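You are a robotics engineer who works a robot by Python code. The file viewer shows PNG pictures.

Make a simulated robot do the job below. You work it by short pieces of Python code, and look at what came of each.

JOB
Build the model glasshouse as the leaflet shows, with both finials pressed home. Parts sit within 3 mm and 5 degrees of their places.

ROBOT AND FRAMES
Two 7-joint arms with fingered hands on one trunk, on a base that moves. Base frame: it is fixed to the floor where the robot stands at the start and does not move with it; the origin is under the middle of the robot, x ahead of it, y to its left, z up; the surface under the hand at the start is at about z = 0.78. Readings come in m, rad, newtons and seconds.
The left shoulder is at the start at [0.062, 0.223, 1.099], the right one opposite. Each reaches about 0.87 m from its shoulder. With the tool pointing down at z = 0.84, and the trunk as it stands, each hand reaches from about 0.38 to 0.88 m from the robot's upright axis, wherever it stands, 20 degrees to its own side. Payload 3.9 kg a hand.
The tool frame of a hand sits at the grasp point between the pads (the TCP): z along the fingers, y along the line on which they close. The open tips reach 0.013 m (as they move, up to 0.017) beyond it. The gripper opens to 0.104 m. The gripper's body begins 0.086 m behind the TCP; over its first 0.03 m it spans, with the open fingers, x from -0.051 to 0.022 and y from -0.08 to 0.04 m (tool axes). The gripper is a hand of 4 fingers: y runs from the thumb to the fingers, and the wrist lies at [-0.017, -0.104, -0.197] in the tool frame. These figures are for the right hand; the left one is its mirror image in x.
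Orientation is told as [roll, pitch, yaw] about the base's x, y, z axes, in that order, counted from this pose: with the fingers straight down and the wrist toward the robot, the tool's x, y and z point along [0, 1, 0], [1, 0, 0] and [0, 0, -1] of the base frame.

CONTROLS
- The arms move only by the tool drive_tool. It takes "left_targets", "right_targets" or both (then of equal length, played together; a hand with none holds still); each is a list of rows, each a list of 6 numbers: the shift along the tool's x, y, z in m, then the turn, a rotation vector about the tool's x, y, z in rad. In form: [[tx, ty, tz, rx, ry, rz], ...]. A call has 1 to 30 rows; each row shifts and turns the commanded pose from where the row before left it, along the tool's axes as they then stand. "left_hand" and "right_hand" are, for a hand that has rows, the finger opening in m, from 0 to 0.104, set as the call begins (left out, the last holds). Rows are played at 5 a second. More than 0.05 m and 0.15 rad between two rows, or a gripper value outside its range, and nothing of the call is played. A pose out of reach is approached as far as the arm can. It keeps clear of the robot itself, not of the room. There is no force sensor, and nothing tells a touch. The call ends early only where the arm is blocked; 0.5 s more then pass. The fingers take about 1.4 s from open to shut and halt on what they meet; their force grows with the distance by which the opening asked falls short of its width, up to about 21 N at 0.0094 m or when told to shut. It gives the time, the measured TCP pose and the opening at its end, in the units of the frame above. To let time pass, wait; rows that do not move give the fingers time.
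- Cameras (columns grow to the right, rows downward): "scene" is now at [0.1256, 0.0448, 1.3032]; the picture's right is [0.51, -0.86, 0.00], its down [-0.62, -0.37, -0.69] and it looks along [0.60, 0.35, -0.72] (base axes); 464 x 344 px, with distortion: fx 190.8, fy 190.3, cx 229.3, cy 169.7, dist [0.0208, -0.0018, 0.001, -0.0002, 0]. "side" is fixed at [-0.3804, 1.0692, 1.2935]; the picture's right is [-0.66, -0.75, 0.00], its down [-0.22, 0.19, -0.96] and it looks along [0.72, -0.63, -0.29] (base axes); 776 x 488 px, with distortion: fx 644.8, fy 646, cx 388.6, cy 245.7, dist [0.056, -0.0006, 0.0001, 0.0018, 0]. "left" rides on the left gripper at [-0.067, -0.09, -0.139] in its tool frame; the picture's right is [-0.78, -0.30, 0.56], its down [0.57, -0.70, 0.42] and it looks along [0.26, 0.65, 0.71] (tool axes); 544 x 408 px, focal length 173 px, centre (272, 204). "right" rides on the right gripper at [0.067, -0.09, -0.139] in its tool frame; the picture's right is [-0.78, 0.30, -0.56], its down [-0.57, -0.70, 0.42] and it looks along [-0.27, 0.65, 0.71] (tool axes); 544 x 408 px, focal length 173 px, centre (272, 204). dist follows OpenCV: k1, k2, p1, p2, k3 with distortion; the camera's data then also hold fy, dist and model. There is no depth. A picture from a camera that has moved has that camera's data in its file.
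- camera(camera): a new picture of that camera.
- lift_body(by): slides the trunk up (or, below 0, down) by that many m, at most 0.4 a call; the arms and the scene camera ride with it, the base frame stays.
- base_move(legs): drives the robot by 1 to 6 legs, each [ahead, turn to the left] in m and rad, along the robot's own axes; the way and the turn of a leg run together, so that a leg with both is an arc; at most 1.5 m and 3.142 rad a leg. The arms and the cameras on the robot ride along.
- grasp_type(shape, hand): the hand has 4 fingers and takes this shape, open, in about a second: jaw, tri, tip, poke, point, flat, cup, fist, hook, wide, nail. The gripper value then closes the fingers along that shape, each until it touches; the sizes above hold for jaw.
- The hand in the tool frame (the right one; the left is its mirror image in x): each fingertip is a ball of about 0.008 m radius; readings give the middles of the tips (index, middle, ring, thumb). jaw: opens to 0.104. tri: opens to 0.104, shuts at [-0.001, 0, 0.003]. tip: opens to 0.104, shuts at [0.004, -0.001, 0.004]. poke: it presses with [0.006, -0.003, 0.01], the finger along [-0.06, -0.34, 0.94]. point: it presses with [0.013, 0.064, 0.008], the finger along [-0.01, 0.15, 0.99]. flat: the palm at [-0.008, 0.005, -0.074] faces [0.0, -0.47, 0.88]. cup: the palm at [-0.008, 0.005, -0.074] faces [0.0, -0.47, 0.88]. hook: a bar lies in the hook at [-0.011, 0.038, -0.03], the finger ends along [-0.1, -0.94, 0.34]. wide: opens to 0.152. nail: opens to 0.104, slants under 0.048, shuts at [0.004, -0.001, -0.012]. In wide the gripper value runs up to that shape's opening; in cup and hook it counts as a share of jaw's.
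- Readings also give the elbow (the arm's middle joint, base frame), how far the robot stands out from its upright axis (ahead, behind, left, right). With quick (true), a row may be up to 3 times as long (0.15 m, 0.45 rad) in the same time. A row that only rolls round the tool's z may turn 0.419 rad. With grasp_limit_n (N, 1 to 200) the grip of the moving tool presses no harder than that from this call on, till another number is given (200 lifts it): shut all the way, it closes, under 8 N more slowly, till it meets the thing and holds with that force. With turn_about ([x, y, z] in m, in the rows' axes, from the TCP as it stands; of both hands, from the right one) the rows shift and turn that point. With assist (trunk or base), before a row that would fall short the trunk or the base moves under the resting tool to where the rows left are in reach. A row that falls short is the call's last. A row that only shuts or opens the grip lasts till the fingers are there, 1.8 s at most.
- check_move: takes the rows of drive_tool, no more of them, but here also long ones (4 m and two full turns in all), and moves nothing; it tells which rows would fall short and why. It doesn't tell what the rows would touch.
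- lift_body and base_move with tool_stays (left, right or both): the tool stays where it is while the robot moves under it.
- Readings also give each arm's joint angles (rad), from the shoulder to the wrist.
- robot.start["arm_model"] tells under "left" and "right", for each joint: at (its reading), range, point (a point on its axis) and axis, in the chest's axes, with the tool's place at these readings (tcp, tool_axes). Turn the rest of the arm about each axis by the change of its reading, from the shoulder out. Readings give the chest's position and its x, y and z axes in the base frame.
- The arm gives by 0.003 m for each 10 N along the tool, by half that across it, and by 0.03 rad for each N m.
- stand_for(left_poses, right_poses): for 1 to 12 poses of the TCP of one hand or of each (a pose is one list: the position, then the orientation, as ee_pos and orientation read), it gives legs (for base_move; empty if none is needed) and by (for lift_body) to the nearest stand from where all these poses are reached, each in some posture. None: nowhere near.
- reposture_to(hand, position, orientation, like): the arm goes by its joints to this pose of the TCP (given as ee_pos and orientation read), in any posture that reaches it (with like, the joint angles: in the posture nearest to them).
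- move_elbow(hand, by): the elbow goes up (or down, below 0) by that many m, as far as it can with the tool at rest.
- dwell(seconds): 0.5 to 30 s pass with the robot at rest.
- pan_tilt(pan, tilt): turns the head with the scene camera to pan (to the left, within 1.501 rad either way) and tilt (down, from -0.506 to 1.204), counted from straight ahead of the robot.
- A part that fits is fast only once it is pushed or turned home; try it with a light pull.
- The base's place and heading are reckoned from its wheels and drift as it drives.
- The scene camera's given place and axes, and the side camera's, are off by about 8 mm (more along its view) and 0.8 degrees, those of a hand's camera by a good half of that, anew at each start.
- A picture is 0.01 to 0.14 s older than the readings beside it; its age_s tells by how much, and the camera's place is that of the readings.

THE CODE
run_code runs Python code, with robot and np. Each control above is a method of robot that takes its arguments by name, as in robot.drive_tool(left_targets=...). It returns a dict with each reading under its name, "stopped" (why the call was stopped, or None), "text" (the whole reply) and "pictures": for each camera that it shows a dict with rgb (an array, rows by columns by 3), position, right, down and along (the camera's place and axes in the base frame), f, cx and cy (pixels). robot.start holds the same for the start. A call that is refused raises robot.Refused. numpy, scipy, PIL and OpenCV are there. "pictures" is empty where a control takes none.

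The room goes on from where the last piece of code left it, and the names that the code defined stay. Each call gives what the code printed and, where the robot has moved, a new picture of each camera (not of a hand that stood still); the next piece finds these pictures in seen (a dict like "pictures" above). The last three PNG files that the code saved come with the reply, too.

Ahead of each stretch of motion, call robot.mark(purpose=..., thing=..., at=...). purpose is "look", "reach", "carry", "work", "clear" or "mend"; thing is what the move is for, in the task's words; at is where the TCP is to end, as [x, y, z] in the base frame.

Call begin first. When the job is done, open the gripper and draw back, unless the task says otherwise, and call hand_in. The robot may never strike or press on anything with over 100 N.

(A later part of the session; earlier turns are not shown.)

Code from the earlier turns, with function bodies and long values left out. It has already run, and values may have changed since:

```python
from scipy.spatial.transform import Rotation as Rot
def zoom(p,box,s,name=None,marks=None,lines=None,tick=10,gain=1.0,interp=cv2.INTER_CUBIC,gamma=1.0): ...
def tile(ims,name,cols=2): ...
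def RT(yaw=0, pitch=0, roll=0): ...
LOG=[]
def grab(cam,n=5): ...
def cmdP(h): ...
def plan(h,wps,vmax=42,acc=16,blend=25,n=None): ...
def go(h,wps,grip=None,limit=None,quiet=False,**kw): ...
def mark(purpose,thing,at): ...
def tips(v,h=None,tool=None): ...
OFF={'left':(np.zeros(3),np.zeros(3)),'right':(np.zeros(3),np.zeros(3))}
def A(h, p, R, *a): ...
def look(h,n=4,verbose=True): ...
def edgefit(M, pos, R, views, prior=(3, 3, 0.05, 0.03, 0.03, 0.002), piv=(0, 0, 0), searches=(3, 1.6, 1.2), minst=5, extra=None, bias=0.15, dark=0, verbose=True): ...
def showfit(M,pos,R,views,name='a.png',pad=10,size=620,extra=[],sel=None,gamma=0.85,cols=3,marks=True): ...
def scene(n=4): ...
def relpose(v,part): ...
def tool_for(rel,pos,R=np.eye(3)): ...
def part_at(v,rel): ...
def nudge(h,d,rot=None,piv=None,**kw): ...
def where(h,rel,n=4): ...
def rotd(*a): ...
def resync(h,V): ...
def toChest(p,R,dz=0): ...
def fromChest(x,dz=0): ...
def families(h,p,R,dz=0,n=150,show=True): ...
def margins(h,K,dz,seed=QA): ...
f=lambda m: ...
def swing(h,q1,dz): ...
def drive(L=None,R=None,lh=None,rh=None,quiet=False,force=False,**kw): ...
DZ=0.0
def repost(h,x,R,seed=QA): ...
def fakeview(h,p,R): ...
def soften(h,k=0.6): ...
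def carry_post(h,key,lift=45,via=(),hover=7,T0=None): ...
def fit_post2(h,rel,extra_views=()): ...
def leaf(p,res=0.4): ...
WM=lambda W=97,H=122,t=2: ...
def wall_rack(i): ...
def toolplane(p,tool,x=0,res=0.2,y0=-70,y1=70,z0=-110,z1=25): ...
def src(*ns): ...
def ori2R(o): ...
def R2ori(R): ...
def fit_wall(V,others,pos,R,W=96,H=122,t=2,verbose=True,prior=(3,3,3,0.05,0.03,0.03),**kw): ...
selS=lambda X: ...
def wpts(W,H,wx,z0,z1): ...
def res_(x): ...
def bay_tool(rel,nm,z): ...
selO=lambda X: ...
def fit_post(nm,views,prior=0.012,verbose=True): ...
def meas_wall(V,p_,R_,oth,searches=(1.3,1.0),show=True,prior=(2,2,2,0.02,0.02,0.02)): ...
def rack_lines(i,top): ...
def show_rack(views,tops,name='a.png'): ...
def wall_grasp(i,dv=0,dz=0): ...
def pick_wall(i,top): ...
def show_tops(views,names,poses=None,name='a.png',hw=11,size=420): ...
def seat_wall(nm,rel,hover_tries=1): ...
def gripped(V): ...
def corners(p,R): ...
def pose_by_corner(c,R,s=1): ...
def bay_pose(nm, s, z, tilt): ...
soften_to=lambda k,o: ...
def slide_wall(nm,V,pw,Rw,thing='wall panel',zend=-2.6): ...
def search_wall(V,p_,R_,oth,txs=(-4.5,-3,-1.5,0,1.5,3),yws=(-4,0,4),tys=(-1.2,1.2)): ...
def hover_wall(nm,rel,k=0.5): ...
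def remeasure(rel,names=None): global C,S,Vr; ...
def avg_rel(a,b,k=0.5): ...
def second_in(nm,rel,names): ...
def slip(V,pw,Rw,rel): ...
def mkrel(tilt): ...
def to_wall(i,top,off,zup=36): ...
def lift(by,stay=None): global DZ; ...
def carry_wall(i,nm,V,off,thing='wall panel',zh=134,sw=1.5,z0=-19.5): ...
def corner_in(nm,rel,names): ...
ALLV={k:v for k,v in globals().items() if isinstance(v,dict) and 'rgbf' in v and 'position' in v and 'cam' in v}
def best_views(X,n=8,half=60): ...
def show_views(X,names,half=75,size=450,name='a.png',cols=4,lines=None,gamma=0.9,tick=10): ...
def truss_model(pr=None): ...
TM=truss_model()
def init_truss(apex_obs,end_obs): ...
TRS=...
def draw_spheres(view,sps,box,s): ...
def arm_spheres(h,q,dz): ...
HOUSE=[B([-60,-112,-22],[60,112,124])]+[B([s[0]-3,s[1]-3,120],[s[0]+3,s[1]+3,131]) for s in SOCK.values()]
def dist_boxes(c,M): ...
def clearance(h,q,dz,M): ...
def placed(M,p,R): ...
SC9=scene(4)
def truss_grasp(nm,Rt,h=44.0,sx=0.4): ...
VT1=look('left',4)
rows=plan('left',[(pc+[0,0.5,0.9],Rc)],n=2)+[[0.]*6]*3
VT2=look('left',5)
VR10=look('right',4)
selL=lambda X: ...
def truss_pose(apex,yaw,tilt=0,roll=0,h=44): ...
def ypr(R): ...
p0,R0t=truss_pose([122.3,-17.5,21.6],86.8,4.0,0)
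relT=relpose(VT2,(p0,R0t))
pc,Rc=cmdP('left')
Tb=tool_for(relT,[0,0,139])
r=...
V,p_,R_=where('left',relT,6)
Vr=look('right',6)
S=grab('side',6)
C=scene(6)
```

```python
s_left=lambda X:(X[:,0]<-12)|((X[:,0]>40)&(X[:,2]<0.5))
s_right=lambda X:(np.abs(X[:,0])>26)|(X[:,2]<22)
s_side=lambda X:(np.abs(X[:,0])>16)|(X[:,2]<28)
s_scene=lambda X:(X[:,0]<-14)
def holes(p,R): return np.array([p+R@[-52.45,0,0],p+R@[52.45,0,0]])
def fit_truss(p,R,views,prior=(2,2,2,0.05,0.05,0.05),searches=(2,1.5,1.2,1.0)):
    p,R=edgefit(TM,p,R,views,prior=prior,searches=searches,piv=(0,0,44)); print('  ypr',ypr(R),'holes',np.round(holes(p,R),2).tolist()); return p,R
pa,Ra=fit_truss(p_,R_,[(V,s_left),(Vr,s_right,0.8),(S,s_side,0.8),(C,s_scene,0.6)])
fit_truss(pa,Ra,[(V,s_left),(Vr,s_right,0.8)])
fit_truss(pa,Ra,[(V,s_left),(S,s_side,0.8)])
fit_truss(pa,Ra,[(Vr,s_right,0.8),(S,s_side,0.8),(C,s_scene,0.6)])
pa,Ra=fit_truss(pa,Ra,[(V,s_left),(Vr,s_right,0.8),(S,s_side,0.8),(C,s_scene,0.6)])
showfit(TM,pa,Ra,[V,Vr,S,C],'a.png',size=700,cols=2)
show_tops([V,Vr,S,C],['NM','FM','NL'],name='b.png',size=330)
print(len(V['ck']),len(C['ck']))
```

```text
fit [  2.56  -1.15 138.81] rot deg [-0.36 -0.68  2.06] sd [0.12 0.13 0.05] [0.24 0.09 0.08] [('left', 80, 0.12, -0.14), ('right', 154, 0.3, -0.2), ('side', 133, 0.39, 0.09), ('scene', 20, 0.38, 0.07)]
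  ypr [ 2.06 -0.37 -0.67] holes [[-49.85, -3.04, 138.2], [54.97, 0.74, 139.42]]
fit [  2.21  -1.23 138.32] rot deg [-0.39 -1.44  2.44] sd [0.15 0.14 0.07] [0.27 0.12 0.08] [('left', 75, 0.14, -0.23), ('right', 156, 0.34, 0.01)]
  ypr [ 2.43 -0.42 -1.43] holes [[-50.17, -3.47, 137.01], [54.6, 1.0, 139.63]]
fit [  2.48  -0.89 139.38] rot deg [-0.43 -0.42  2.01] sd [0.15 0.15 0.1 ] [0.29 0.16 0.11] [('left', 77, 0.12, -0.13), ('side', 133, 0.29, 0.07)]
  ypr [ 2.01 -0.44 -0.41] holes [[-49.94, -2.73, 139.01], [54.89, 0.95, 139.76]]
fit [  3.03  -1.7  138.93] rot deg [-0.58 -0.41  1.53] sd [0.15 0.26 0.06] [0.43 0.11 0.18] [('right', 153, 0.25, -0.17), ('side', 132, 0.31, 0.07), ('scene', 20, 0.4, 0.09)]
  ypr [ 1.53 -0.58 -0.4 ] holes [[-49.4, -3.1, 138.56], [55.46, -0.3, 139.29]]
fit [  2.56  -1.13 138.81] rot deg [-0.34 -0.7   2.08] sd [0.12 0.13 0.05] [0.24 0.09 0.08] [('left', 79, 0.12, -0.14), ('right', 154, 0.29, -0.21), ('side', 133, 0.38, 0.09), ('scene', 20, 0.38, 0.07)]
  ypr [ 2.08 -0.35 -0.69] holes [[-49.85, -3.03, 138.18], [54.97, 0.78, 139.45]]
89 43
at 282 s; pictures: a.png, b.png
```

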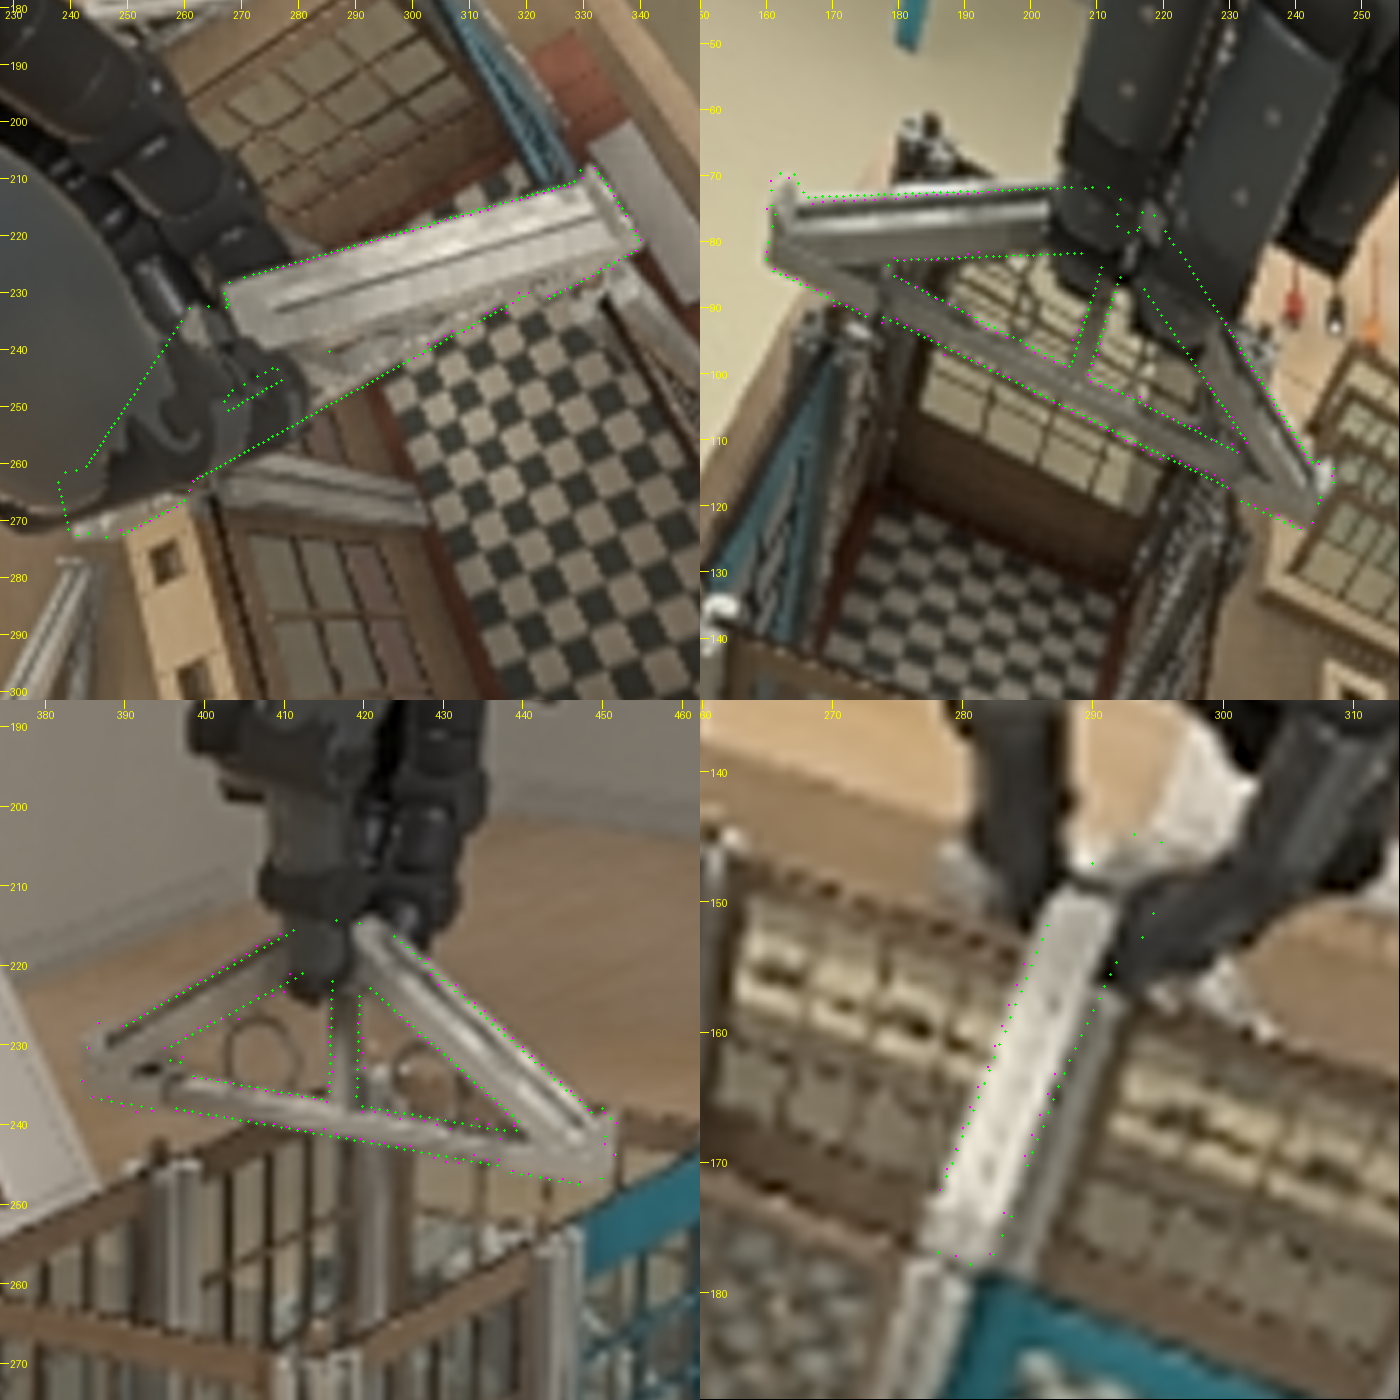

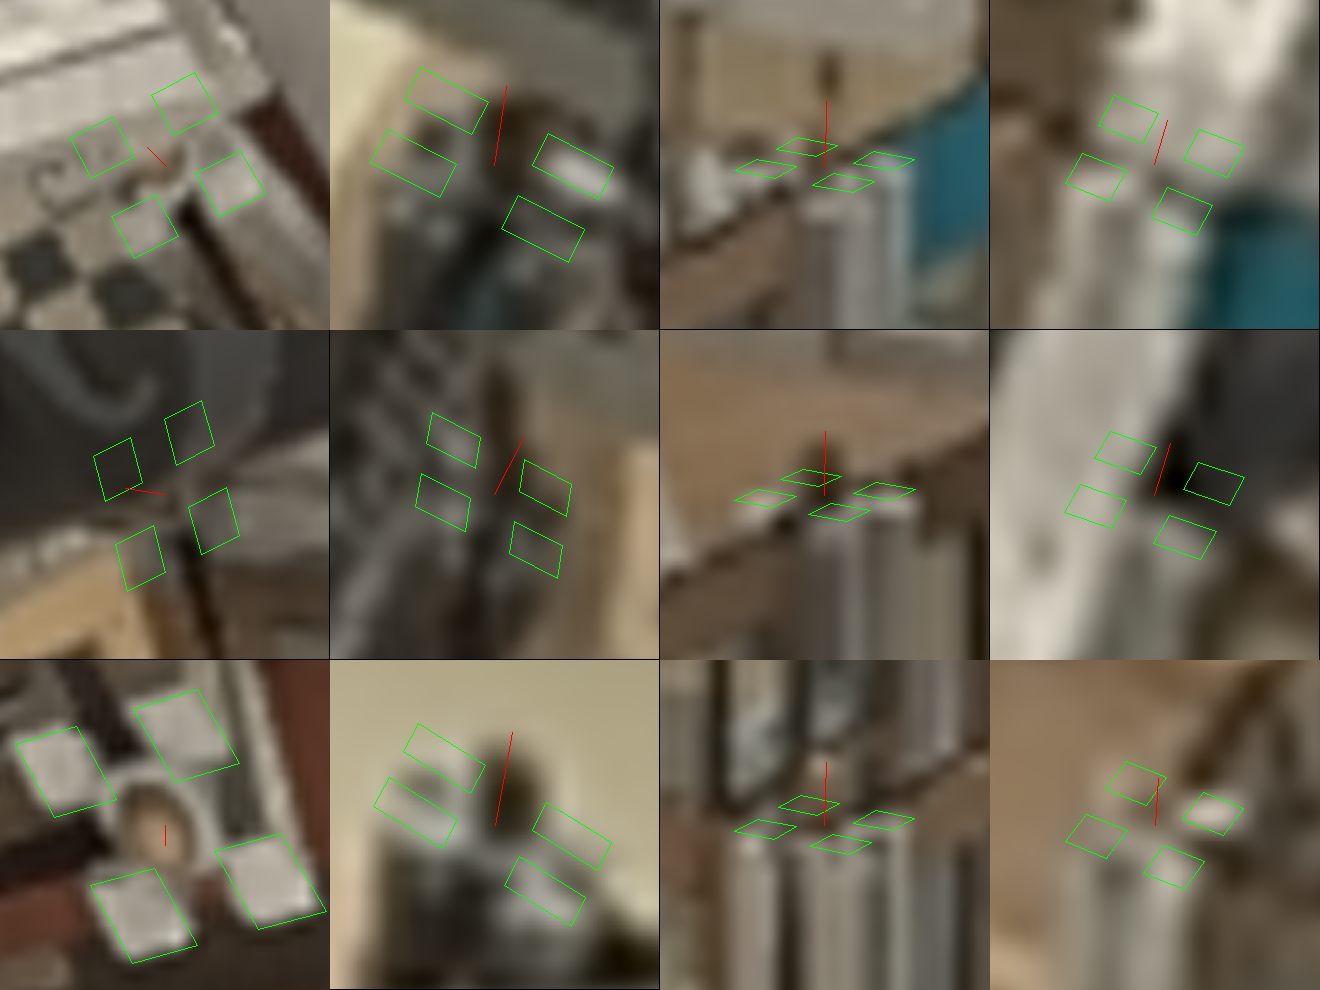

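```python
ALLV.update(VT3=V,VR11=Vr,SD11=S,SC11=C)
relT=relpose(V,(pa,Ra)); print(np.round(relT[0],2))
Tb=tool_for(relT,[-0.05,0,133.6])
r=go('left',[A('left',*Tb)],vmax=5,acc=4,quiet=True)
V,p_,R_=where('left',relT,6); Vr=look('right',6); S=grab('side',6); C=scene(6); print(V['read']['left_fingertips'])
print('  holes',np.round(holes(p_,R_),2).tolist())
pa,Ra=fit_truss(p_,R_,[(V,s_left),(Vr,s_right,0.8),(S,s_side,0.8),(C,s_scene,0.6)],searches=(1.2,1.0,1.0))
showfit(TM,pa,Ra,[V,Vr,S,C],'a.png',size=700,cols=2)
```

```text
[ 0.83  4.58 47.11]
left tool [ -1.37   0.59 180.57] off [-0.01  1.64 -0.68] [3.8 0.4 1.9]
  part [ -1.44   0.85 133.24] [ 0.1  -0.1  -0.14]
right n 78 rms 0.12 dv [-0.7 -1.7  0.8  0.8  0.8  1.2]
right tool [  95.68 -243.5   199.86] off [ 0.68  1.5  -0.14] [-0.2  0.2  1.2]
[[-0.0082, 0.0107, 0.0037], [0.0106, 0.0121, 0.0037], [0.0306, -0.0043, -0.0652], [0.0001, -0.0138, 0.0028]]
  holes [[-53.89, 0.98, 133.15], [51.01, 0.72, 133.33]]
fit [ -1.42   1.22 133.19] rot deg [ 0.8  -0.09 -0.04] sd [0.12 0.13 0.05] [0.25 0.09 0.09] [('left', 80, 0.19, -0.12), ('right', 156, 0.22, -0.31), ('side', 130, 0.29, 0.14), ('scene', 18, 0.32, 0.09)]
  ypr [-0.03  0.8  -0.09] holes [[-53.87, 1.25, 133.11], [51.03, 1.18, 133.28]]
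at 283 s; pictures: scene, left, side, a.png
```

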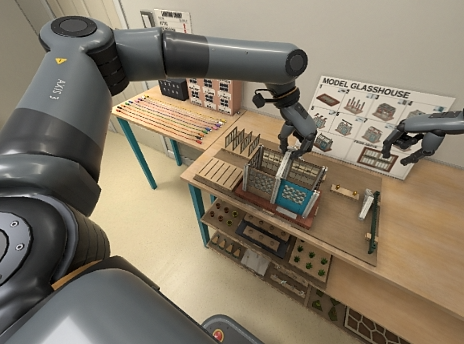

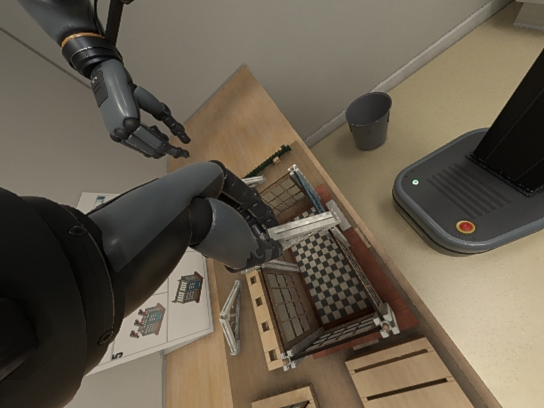

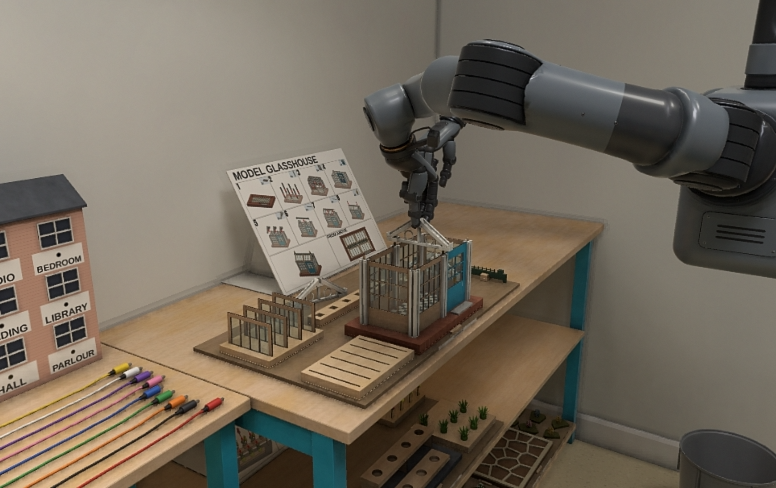

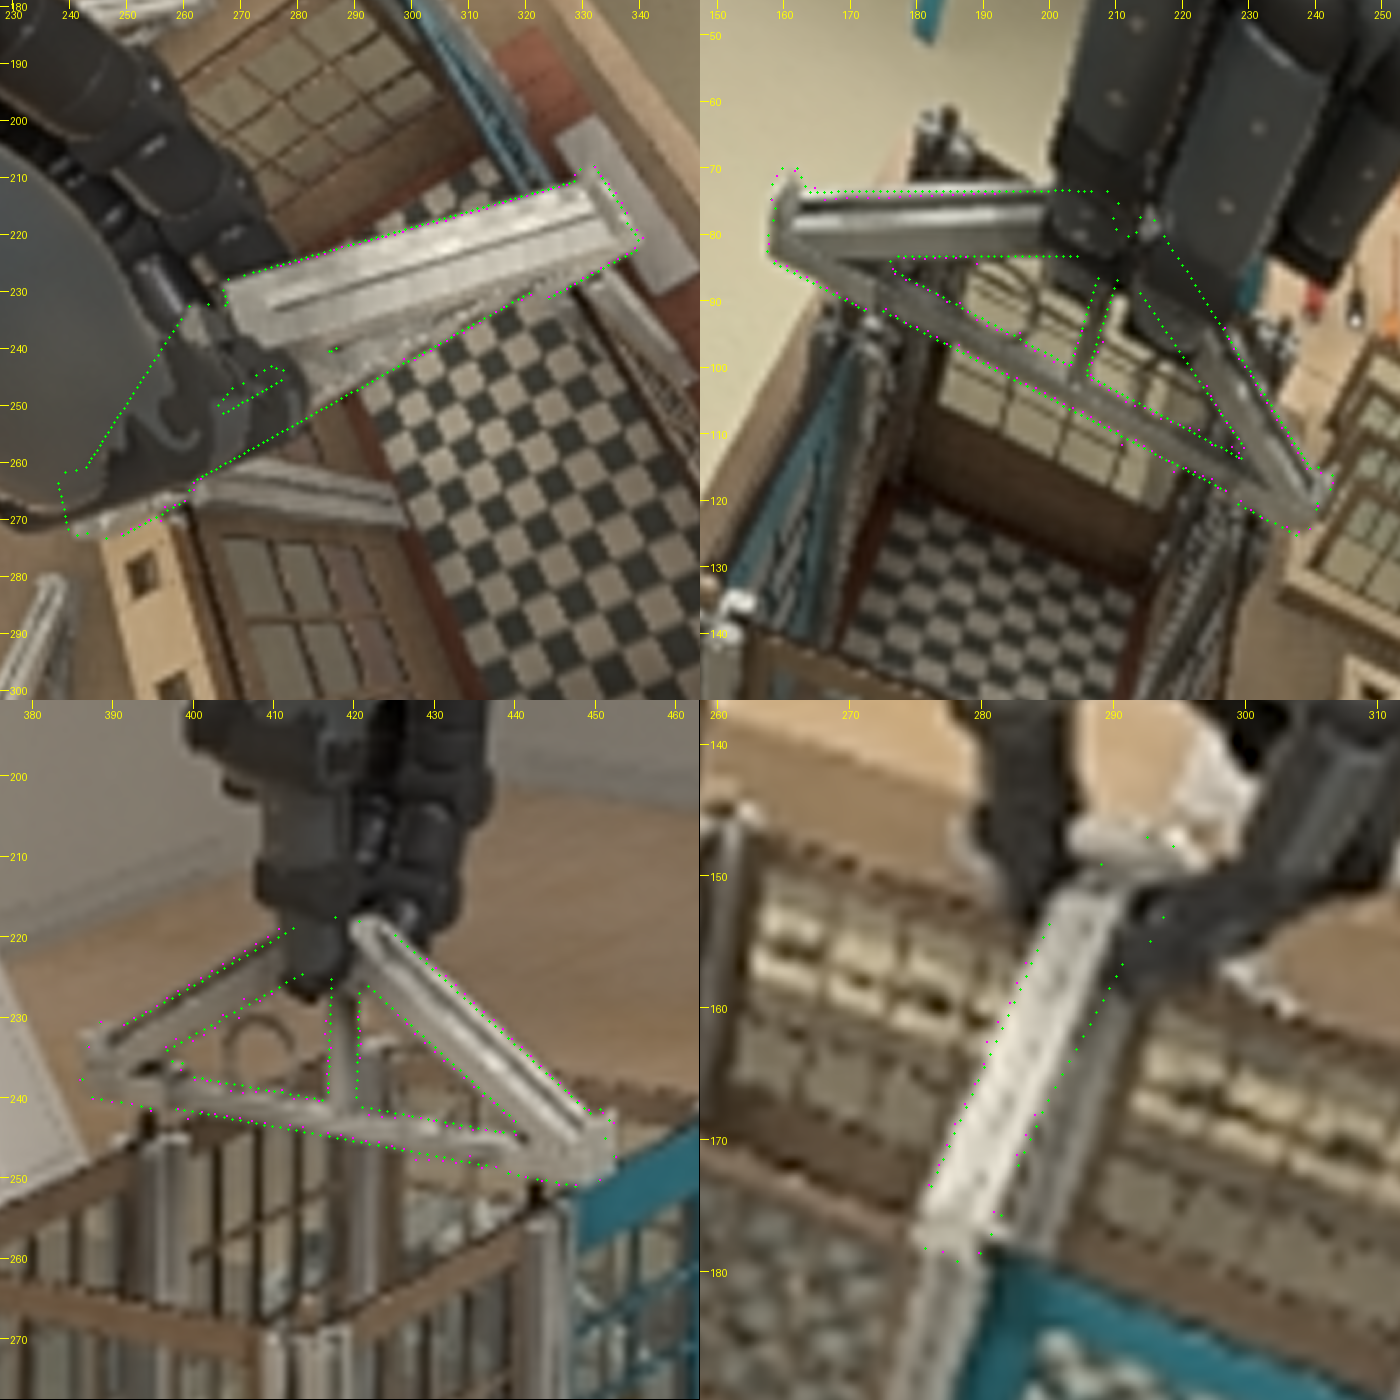

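```python
relT=avg_rel(relpose(V,(pa,Ra)),relT)
p_,R_=part_at(V,relT); e=np.array([-0.05,0])-p_[:2]; print(e)
pc,Rc=cmdP('left'); z0=OFF['left'][0][2]
r=go('left',[(pc+[*(0.85*e),-0.7],Rc,2),(pc+[*(0.85*e),-4.7],Rc,1.6)],acc=3,blend=0,quiet=True)
V,p_,R_=where('left',relT,6); Vr=look('right',6); S=grab('side',6); C=scene(6); print(V['read']['left_fingertips'],'lag',OFF['left'][0][2]-z0)
pa,Ra=fit_truss(p_,R_,[(V,s_left),(Vr,s_right,0.8),(S,s_side,0.8),(C,s_scene,0.6)],searches=(1.5,1.0,1.0))
slip(V,pa,Ra,relT)
showfit(TM,pa,Ra,[V,Vr,S,C],'a.png',size=700,cols=2)
```

```text
[ 1.3756 -1.0327]
left tool [  0.11  -0.39 176.17] off [ 0.31  1.55 -0.39] [3.5 0.  2.8]
  part [  0.07   0.05 128.81] [ 0.43 -0.12 -0.03]
right n 80 rms 0.13 dv [-0.6 -1.5  0.7  1.1  0.7  1.8]
right tool [  95.79 -243.75  199.72] off [ 0.79  1.25 -0.28] [0.2 0.6 1. ]
[[-0.0082, 0.0107, 0.0037], [0.0106, 0.0121, 0.0037], [0.0306, -0.0043, -0.0652], [0.0001, -0.0138, 0.0028]] lag 0.2946282353607046
fit [ -0.03  -0.01 128.71] rot deg [ 0.5  -0.29  0.  ] sd [0.11 0.13 0.06] [0.24 0.09 0.07] [('left', 79, 0.12, -0.17), ('right', 149, 0.26, -0.24), ('side', 130, 0.35, 0.1), ('scene', 18, 0.28, 0.13)]
  ypr [ 0.01  0.5  -0.29] holes [[-52.48, -0.01, 128.44], [52.42, -0.0, 128.97]]
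slip [-0.11  0.06  0.1 ]
at 284 s; pictures: scene, left, side, a.png
```

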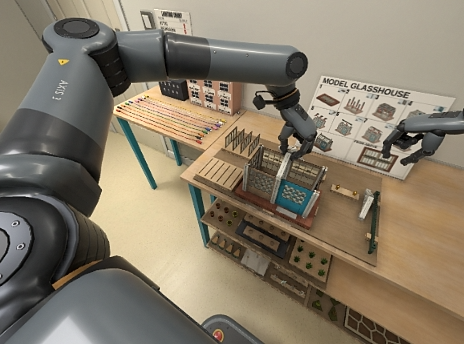

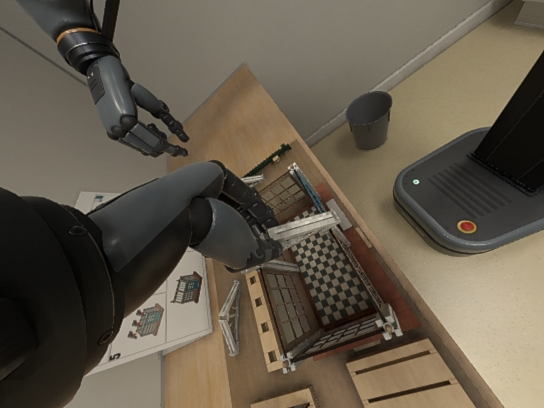

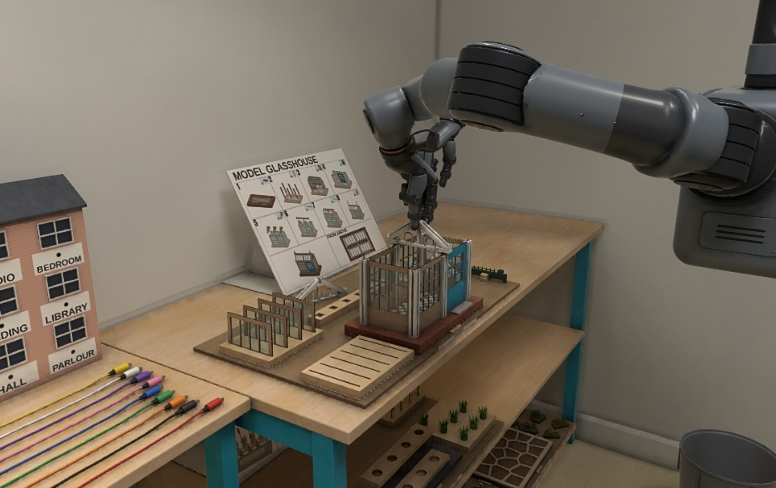

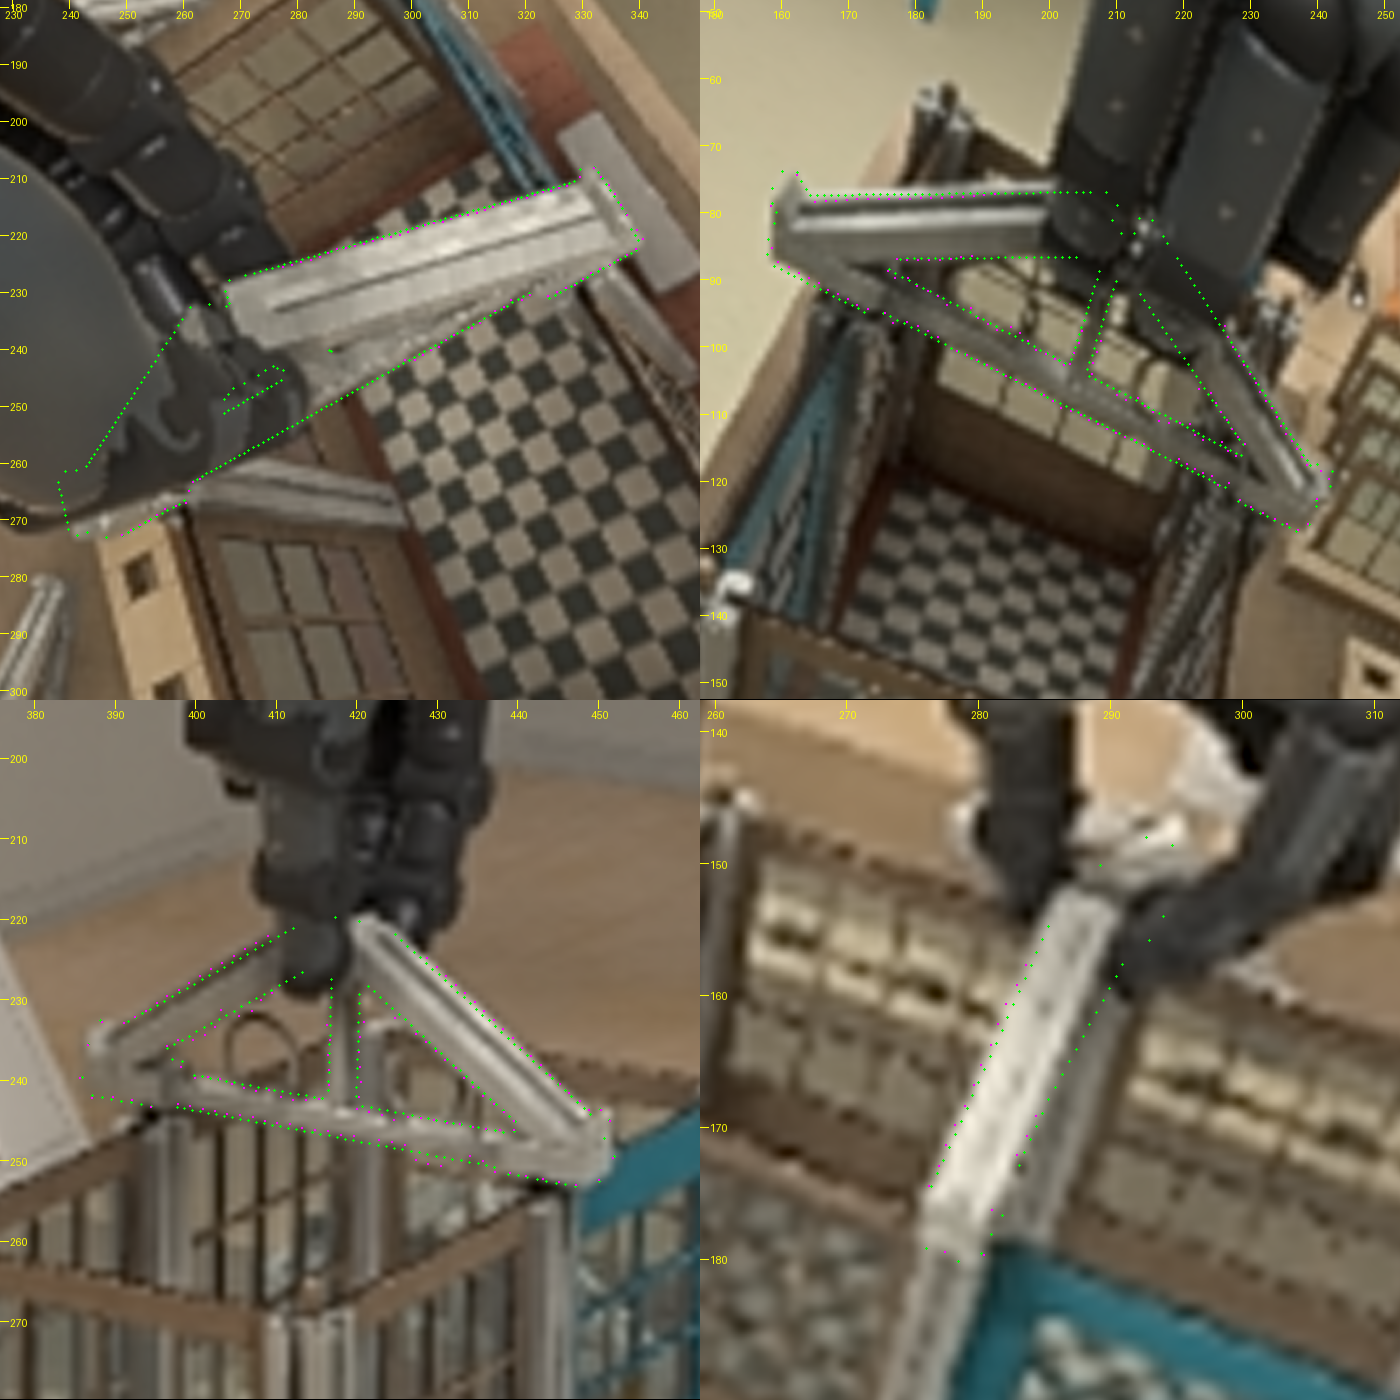

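```python
z0=OFF['left'][0][2]
r=nudge('left',[0,0,-6.3],vmax=2,acc=3,quiet=True)
V,p_,R_=where('left',relT,6); Vr=look('right',6); S=grab('side',6); C=scene(6); print(V['read']['left_fingertips'],'lag',OFF['left'][0][2]-z0)
pa,Ra=fit_truss(p_,R_,[(V,s_left),(Vr,s_right,0.8),(S,s_side,0.8),(C,s_scene,0.6)],searches=(1.5,1.0,1.0))
slip(V,pa,Ra,relT)
showfit(TM,pa,Ra,[V,Vr,S,C],'a.png',size=700,cols=2)
```

```text
left tool [ -1.16  -1.08 170.6 ] off [-0.97  0.86  0.34] [3.2 0.3 2.9]
  part [ -1.21  -0.66 123.24] [ 0.42 -0.11 -0.03]
right n 78 rms 0.13 dv [-0.6 -1.8  0.7  0.8  0.8  1.3]
right tool [  95.5  -243.59  200.08] off [0.5  1.41 0.08] [-0.2  0.2  1.2]
[[-0.0082, 0.0107, 0.0037], [0.0106, 0.0121, 0.0037], [0.0306, -0.0043, -0.0652], [0.0001, -0.0138, 0.0028]] lag 0.7327591145559609
fit [ -1.75  -0.17 123.38] rot deg [ 1.05  0.05 -0.02] sd [0.11 0.14 0.06] [0.26 0.09 0.08] [('left', 73, 0.15, -0.16), ('right', 161, 0.25, -0.3), ('side', 134, 0.35, 0.11), ('scene', 19, 0.3, 0.09)]
  ypr [-0.02  1.05  0.05] holes [[-54.2, -0.15, 123.42], [50.7, -0.18, 123.33]]
slip [-0.53 -0.52 -0.07]
at 285 s; pictures: scene, left, side, a.png
```

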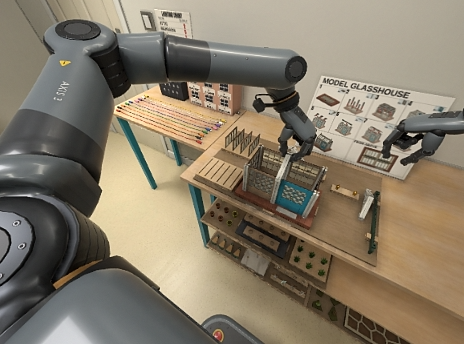

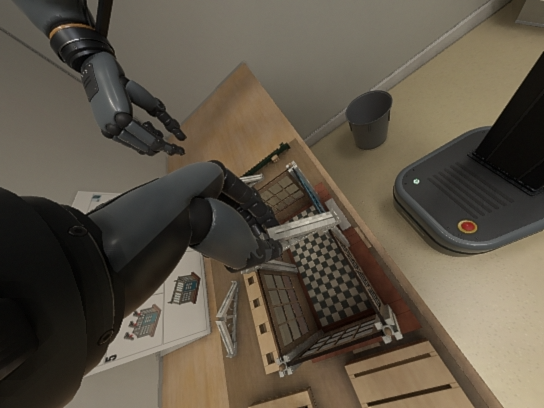

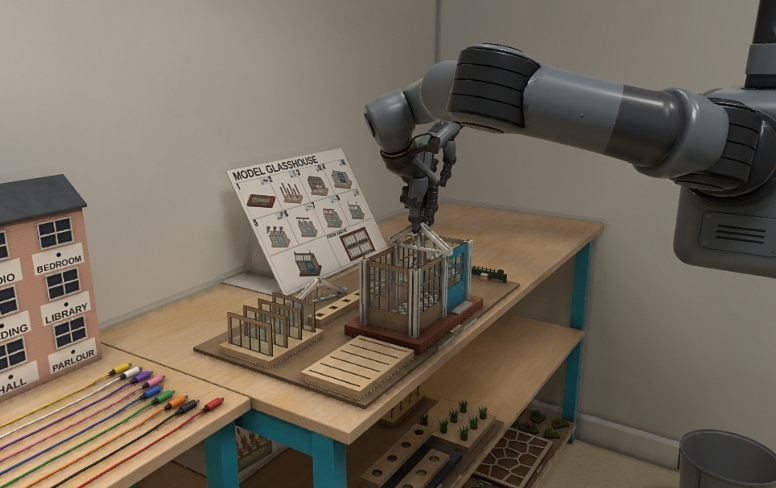

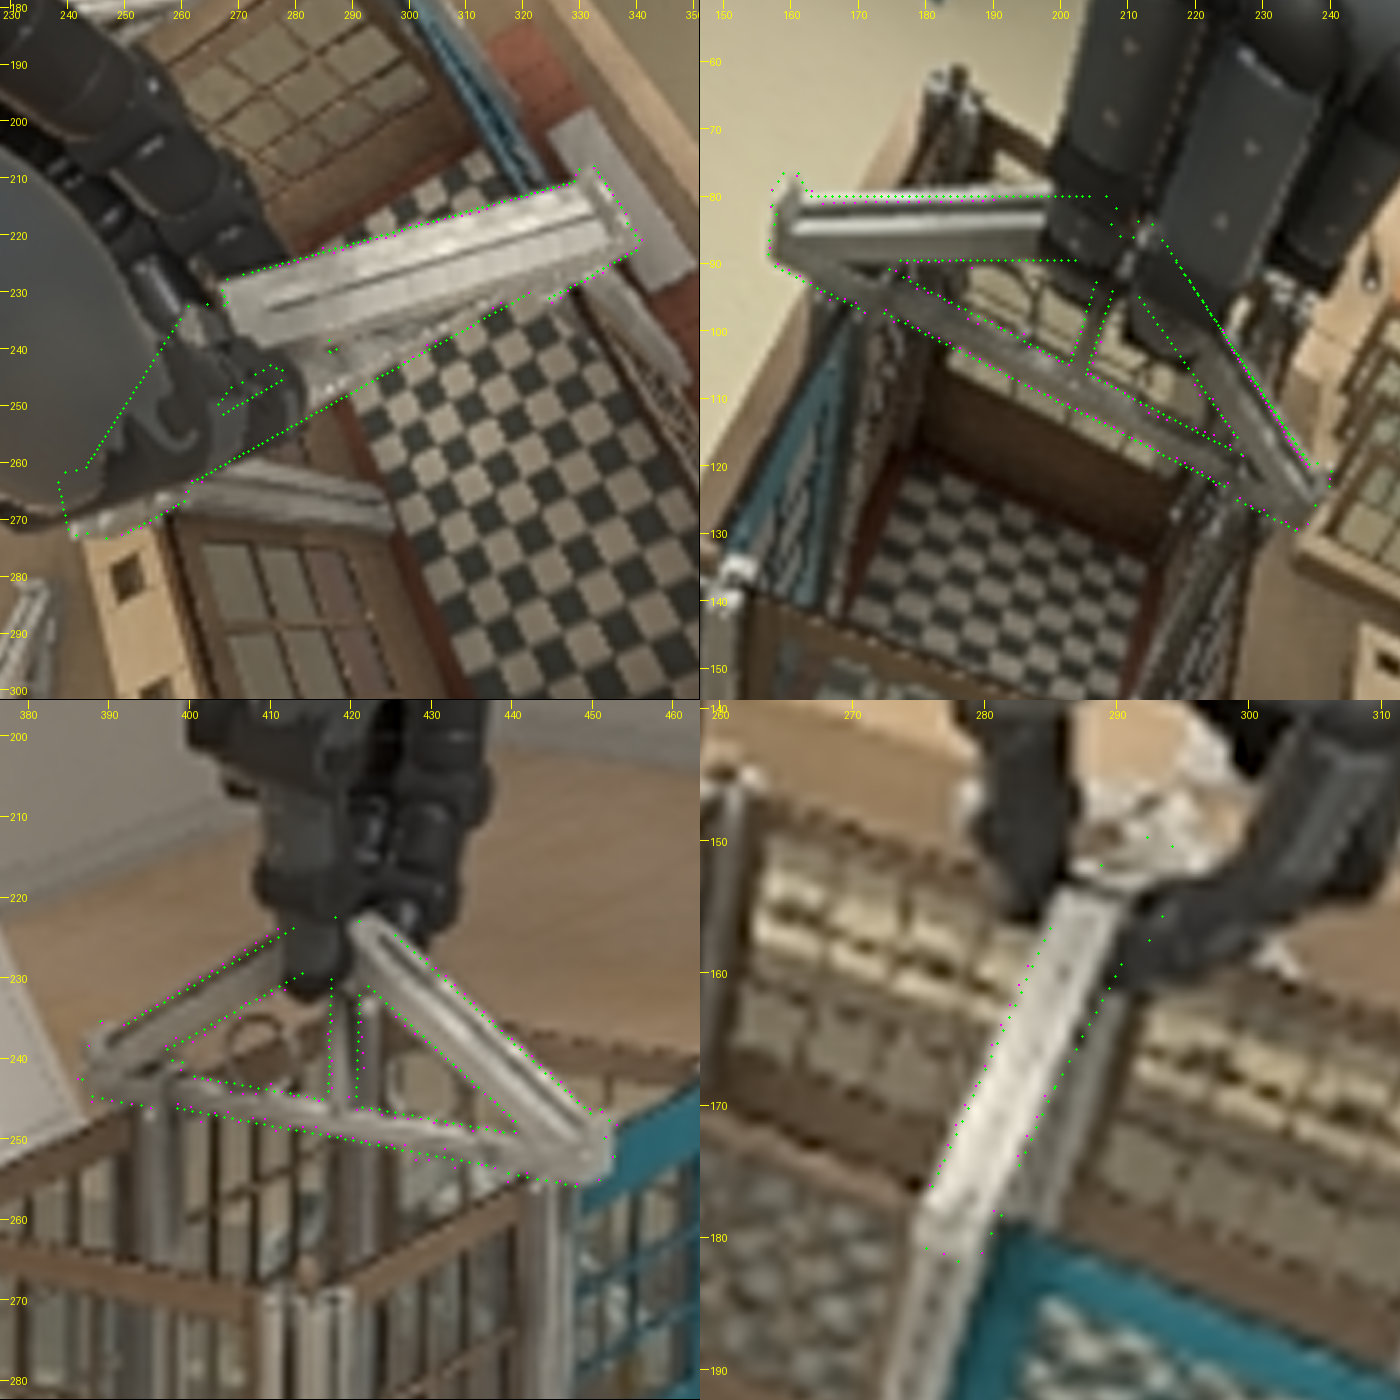

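```python
ALLV.update(VT4=V,VR12=Vr,SD12=S,SC12=C)
p2,R2t=edgefit(TM,*TRS['t2'],[(V,None),(ALLV['VT3'],None),(Vr,None,0.7),(S,None,0.7),(SC9,lambda X:X[:,2]>-1,0.4)],prior=(3,3,0.1,0.002,0.002,0.05),searches=(2,1.5,1.2))
showfit(TM,p2,R2t,[V,Vr,S],'a.png',size=520)
H2=HOUSE+placed(TM,np.array([0,0,123.5]),np.eye(3))
K={'hi':([150,15,205],RT(-40)),'t2hi':([225.8,23,120],RT(-18.5)),'t2':([225.8,23,24],RT(-18.5))}
m,Q=margins('left',K,DZ,seed=np.array(LOG[-1]['left_joint angles'])); print(m)
for k,q in zip(K,Q): print('   ',k,clearance('left',q,DZ,H2))
print(DZ)
```

```text
fit [224.83  23.66 -22.87] rot deg [ 0.18  0.11 69.66] sd [0.11 0.11 0.08] [0.1  0.1  0.16] [('left', 134, 0.25, 0.09), ('left', 126, 0.28, 0.13), ('right', 30, 0.13, -0.07), ('side', 117, 0.2, 0.08), ('scene', 42, 0.2, -0.05)]
[1.0754 0.957  0.7856]
    hi {'upper': 296, 'fore': 199, 'j6': 197, 'wrist': 173, 'cam': 155}
    t2hi {'upper': 218, 'fore': 117, 'j6': 122, 'wrist': 134, 'cam': 109}
    t2 {'upper': 173, 'fore': 45, 'j6': 42, 'wrist': 77, 'cam': 27}
0.060000000000000026
at 285 s; pictures: a.png
```

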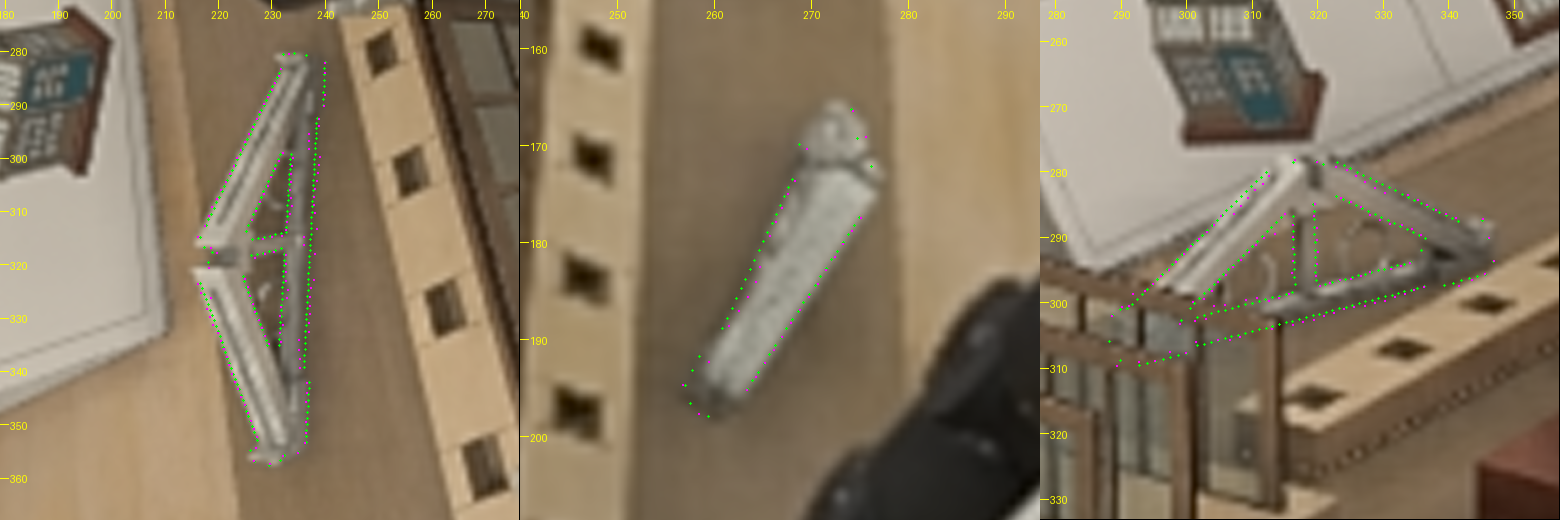

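```python
TRS['t2']=(np.array([225.0,23.6,-22.8]),rotd(0,0,69.6))
pc,Rc=cmdP('left')
r=go('left',[(pc+[1.1,0.4,-0.8],Rc)],vmax=2,acc=3,quiet=True)
V,p_,R_=where('left',relT,4)
pc,Rc=cmdP('left'); mark('clear','truss',pc+[0,0,28])
OFF['left']=(np.array([-0.8,0.7,0.0]),np.array([-0.001,0.001,0.003]))
G=truss_grasp('t2',RT(-18.6,3),h=43.8)
rows=[[0.]*6]*2+plan('left',[(pc+[0,0,24],Rc)],vmax=12,acc=7)
r=drive(L=rows,lh=30,quiet=True)
mark('reach','truss',G[0])
r=go('left',[(pc+[0,0,44],Rc,25),A('left',[190,20,190],RT(-24,3),40),A('left',G[0]+[0,0,75],G[1],35),A('left',G[0]+[0,0,22],G[1],20)],blend=[9,45,20],quiet=True)
V=look('left',5); Vr=look('right',6); S=grab('side',6); C=scene(6)
p2,R2t=edgefit(TM,*TRS['t2'],[(V,lambda X:X[:,0]<-5),(Vr,lambda X:X[:,0]<-5,0.7),(ALLV['VT4'],None,0.7),(ALLV['SD12'],None,0.7)],prior=(3,3,0.1,0.002,0.002,0.05),searches=(2,1.5,1.2))
showfit(TM,p2,R2t,[V,Vr,S],'a.png',size=520)
pm,Rm=fit_truss(np.array([0,0,123.4]),np.eye(3),[(Vr,None,0.8),(S,None,0.8),(C,None,0.6)])
showfit(TM,pm,Rm,[Vr,S,C],'b.png',size=520)
```

```text
left tool [ -0.17  -1.09 170.35] off [-1.07  0.45  0.89] [4.2 0.7 2.9]
  part [ -0.23  -0.62 122.99] [ 0.47 -0.08 -0.03]
left n 0 rms 0.00 dv [0. 0. 0. 0. 0. 0.]
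left tool [224.11  23.04  46.48] off [-1.99 -0.18 -0.02] [-0.5  1.2  0.3]
right n 79 rms 0.13 dv [-0.7 -1.8  0.7  0.8  0.9  1.2]
right tool [  95.64 -243.57  199.98] off [ 0.64  1.43 -0.02] [-0.2  0.1  1.1]
fit [225.61  23.01 -22.99] rot deg [ 0.2   0.02 69.84] sd [0.1  0.11 0.08] [0.1  0.11 0.14] [('left', 69, 0.18, 0.48), ('right', 21, 0.09, -0.25), ('left', 132, 0.37, -0.02), ('side', 115, 0.25, 0.09)]
fit [  1.23   0.91 123.5 ] rot deg [ 2.23 -0.62 -0.61] sd [0.13 0.19 0.06] [0.32 0.11 0.18] [('right', 190, 0.35, 0.01), ('side', 143, 0.24, -0.24), ('scene', 32, 0.22, -0.07)]
  ypr [-0.6   2.23 -0.6 ] holes [[-51.21, 1.48, 122.95], [53.68, 0.34, 124.05]]
at 292 s; pictures: scene, left, side, a.png, b.png
```

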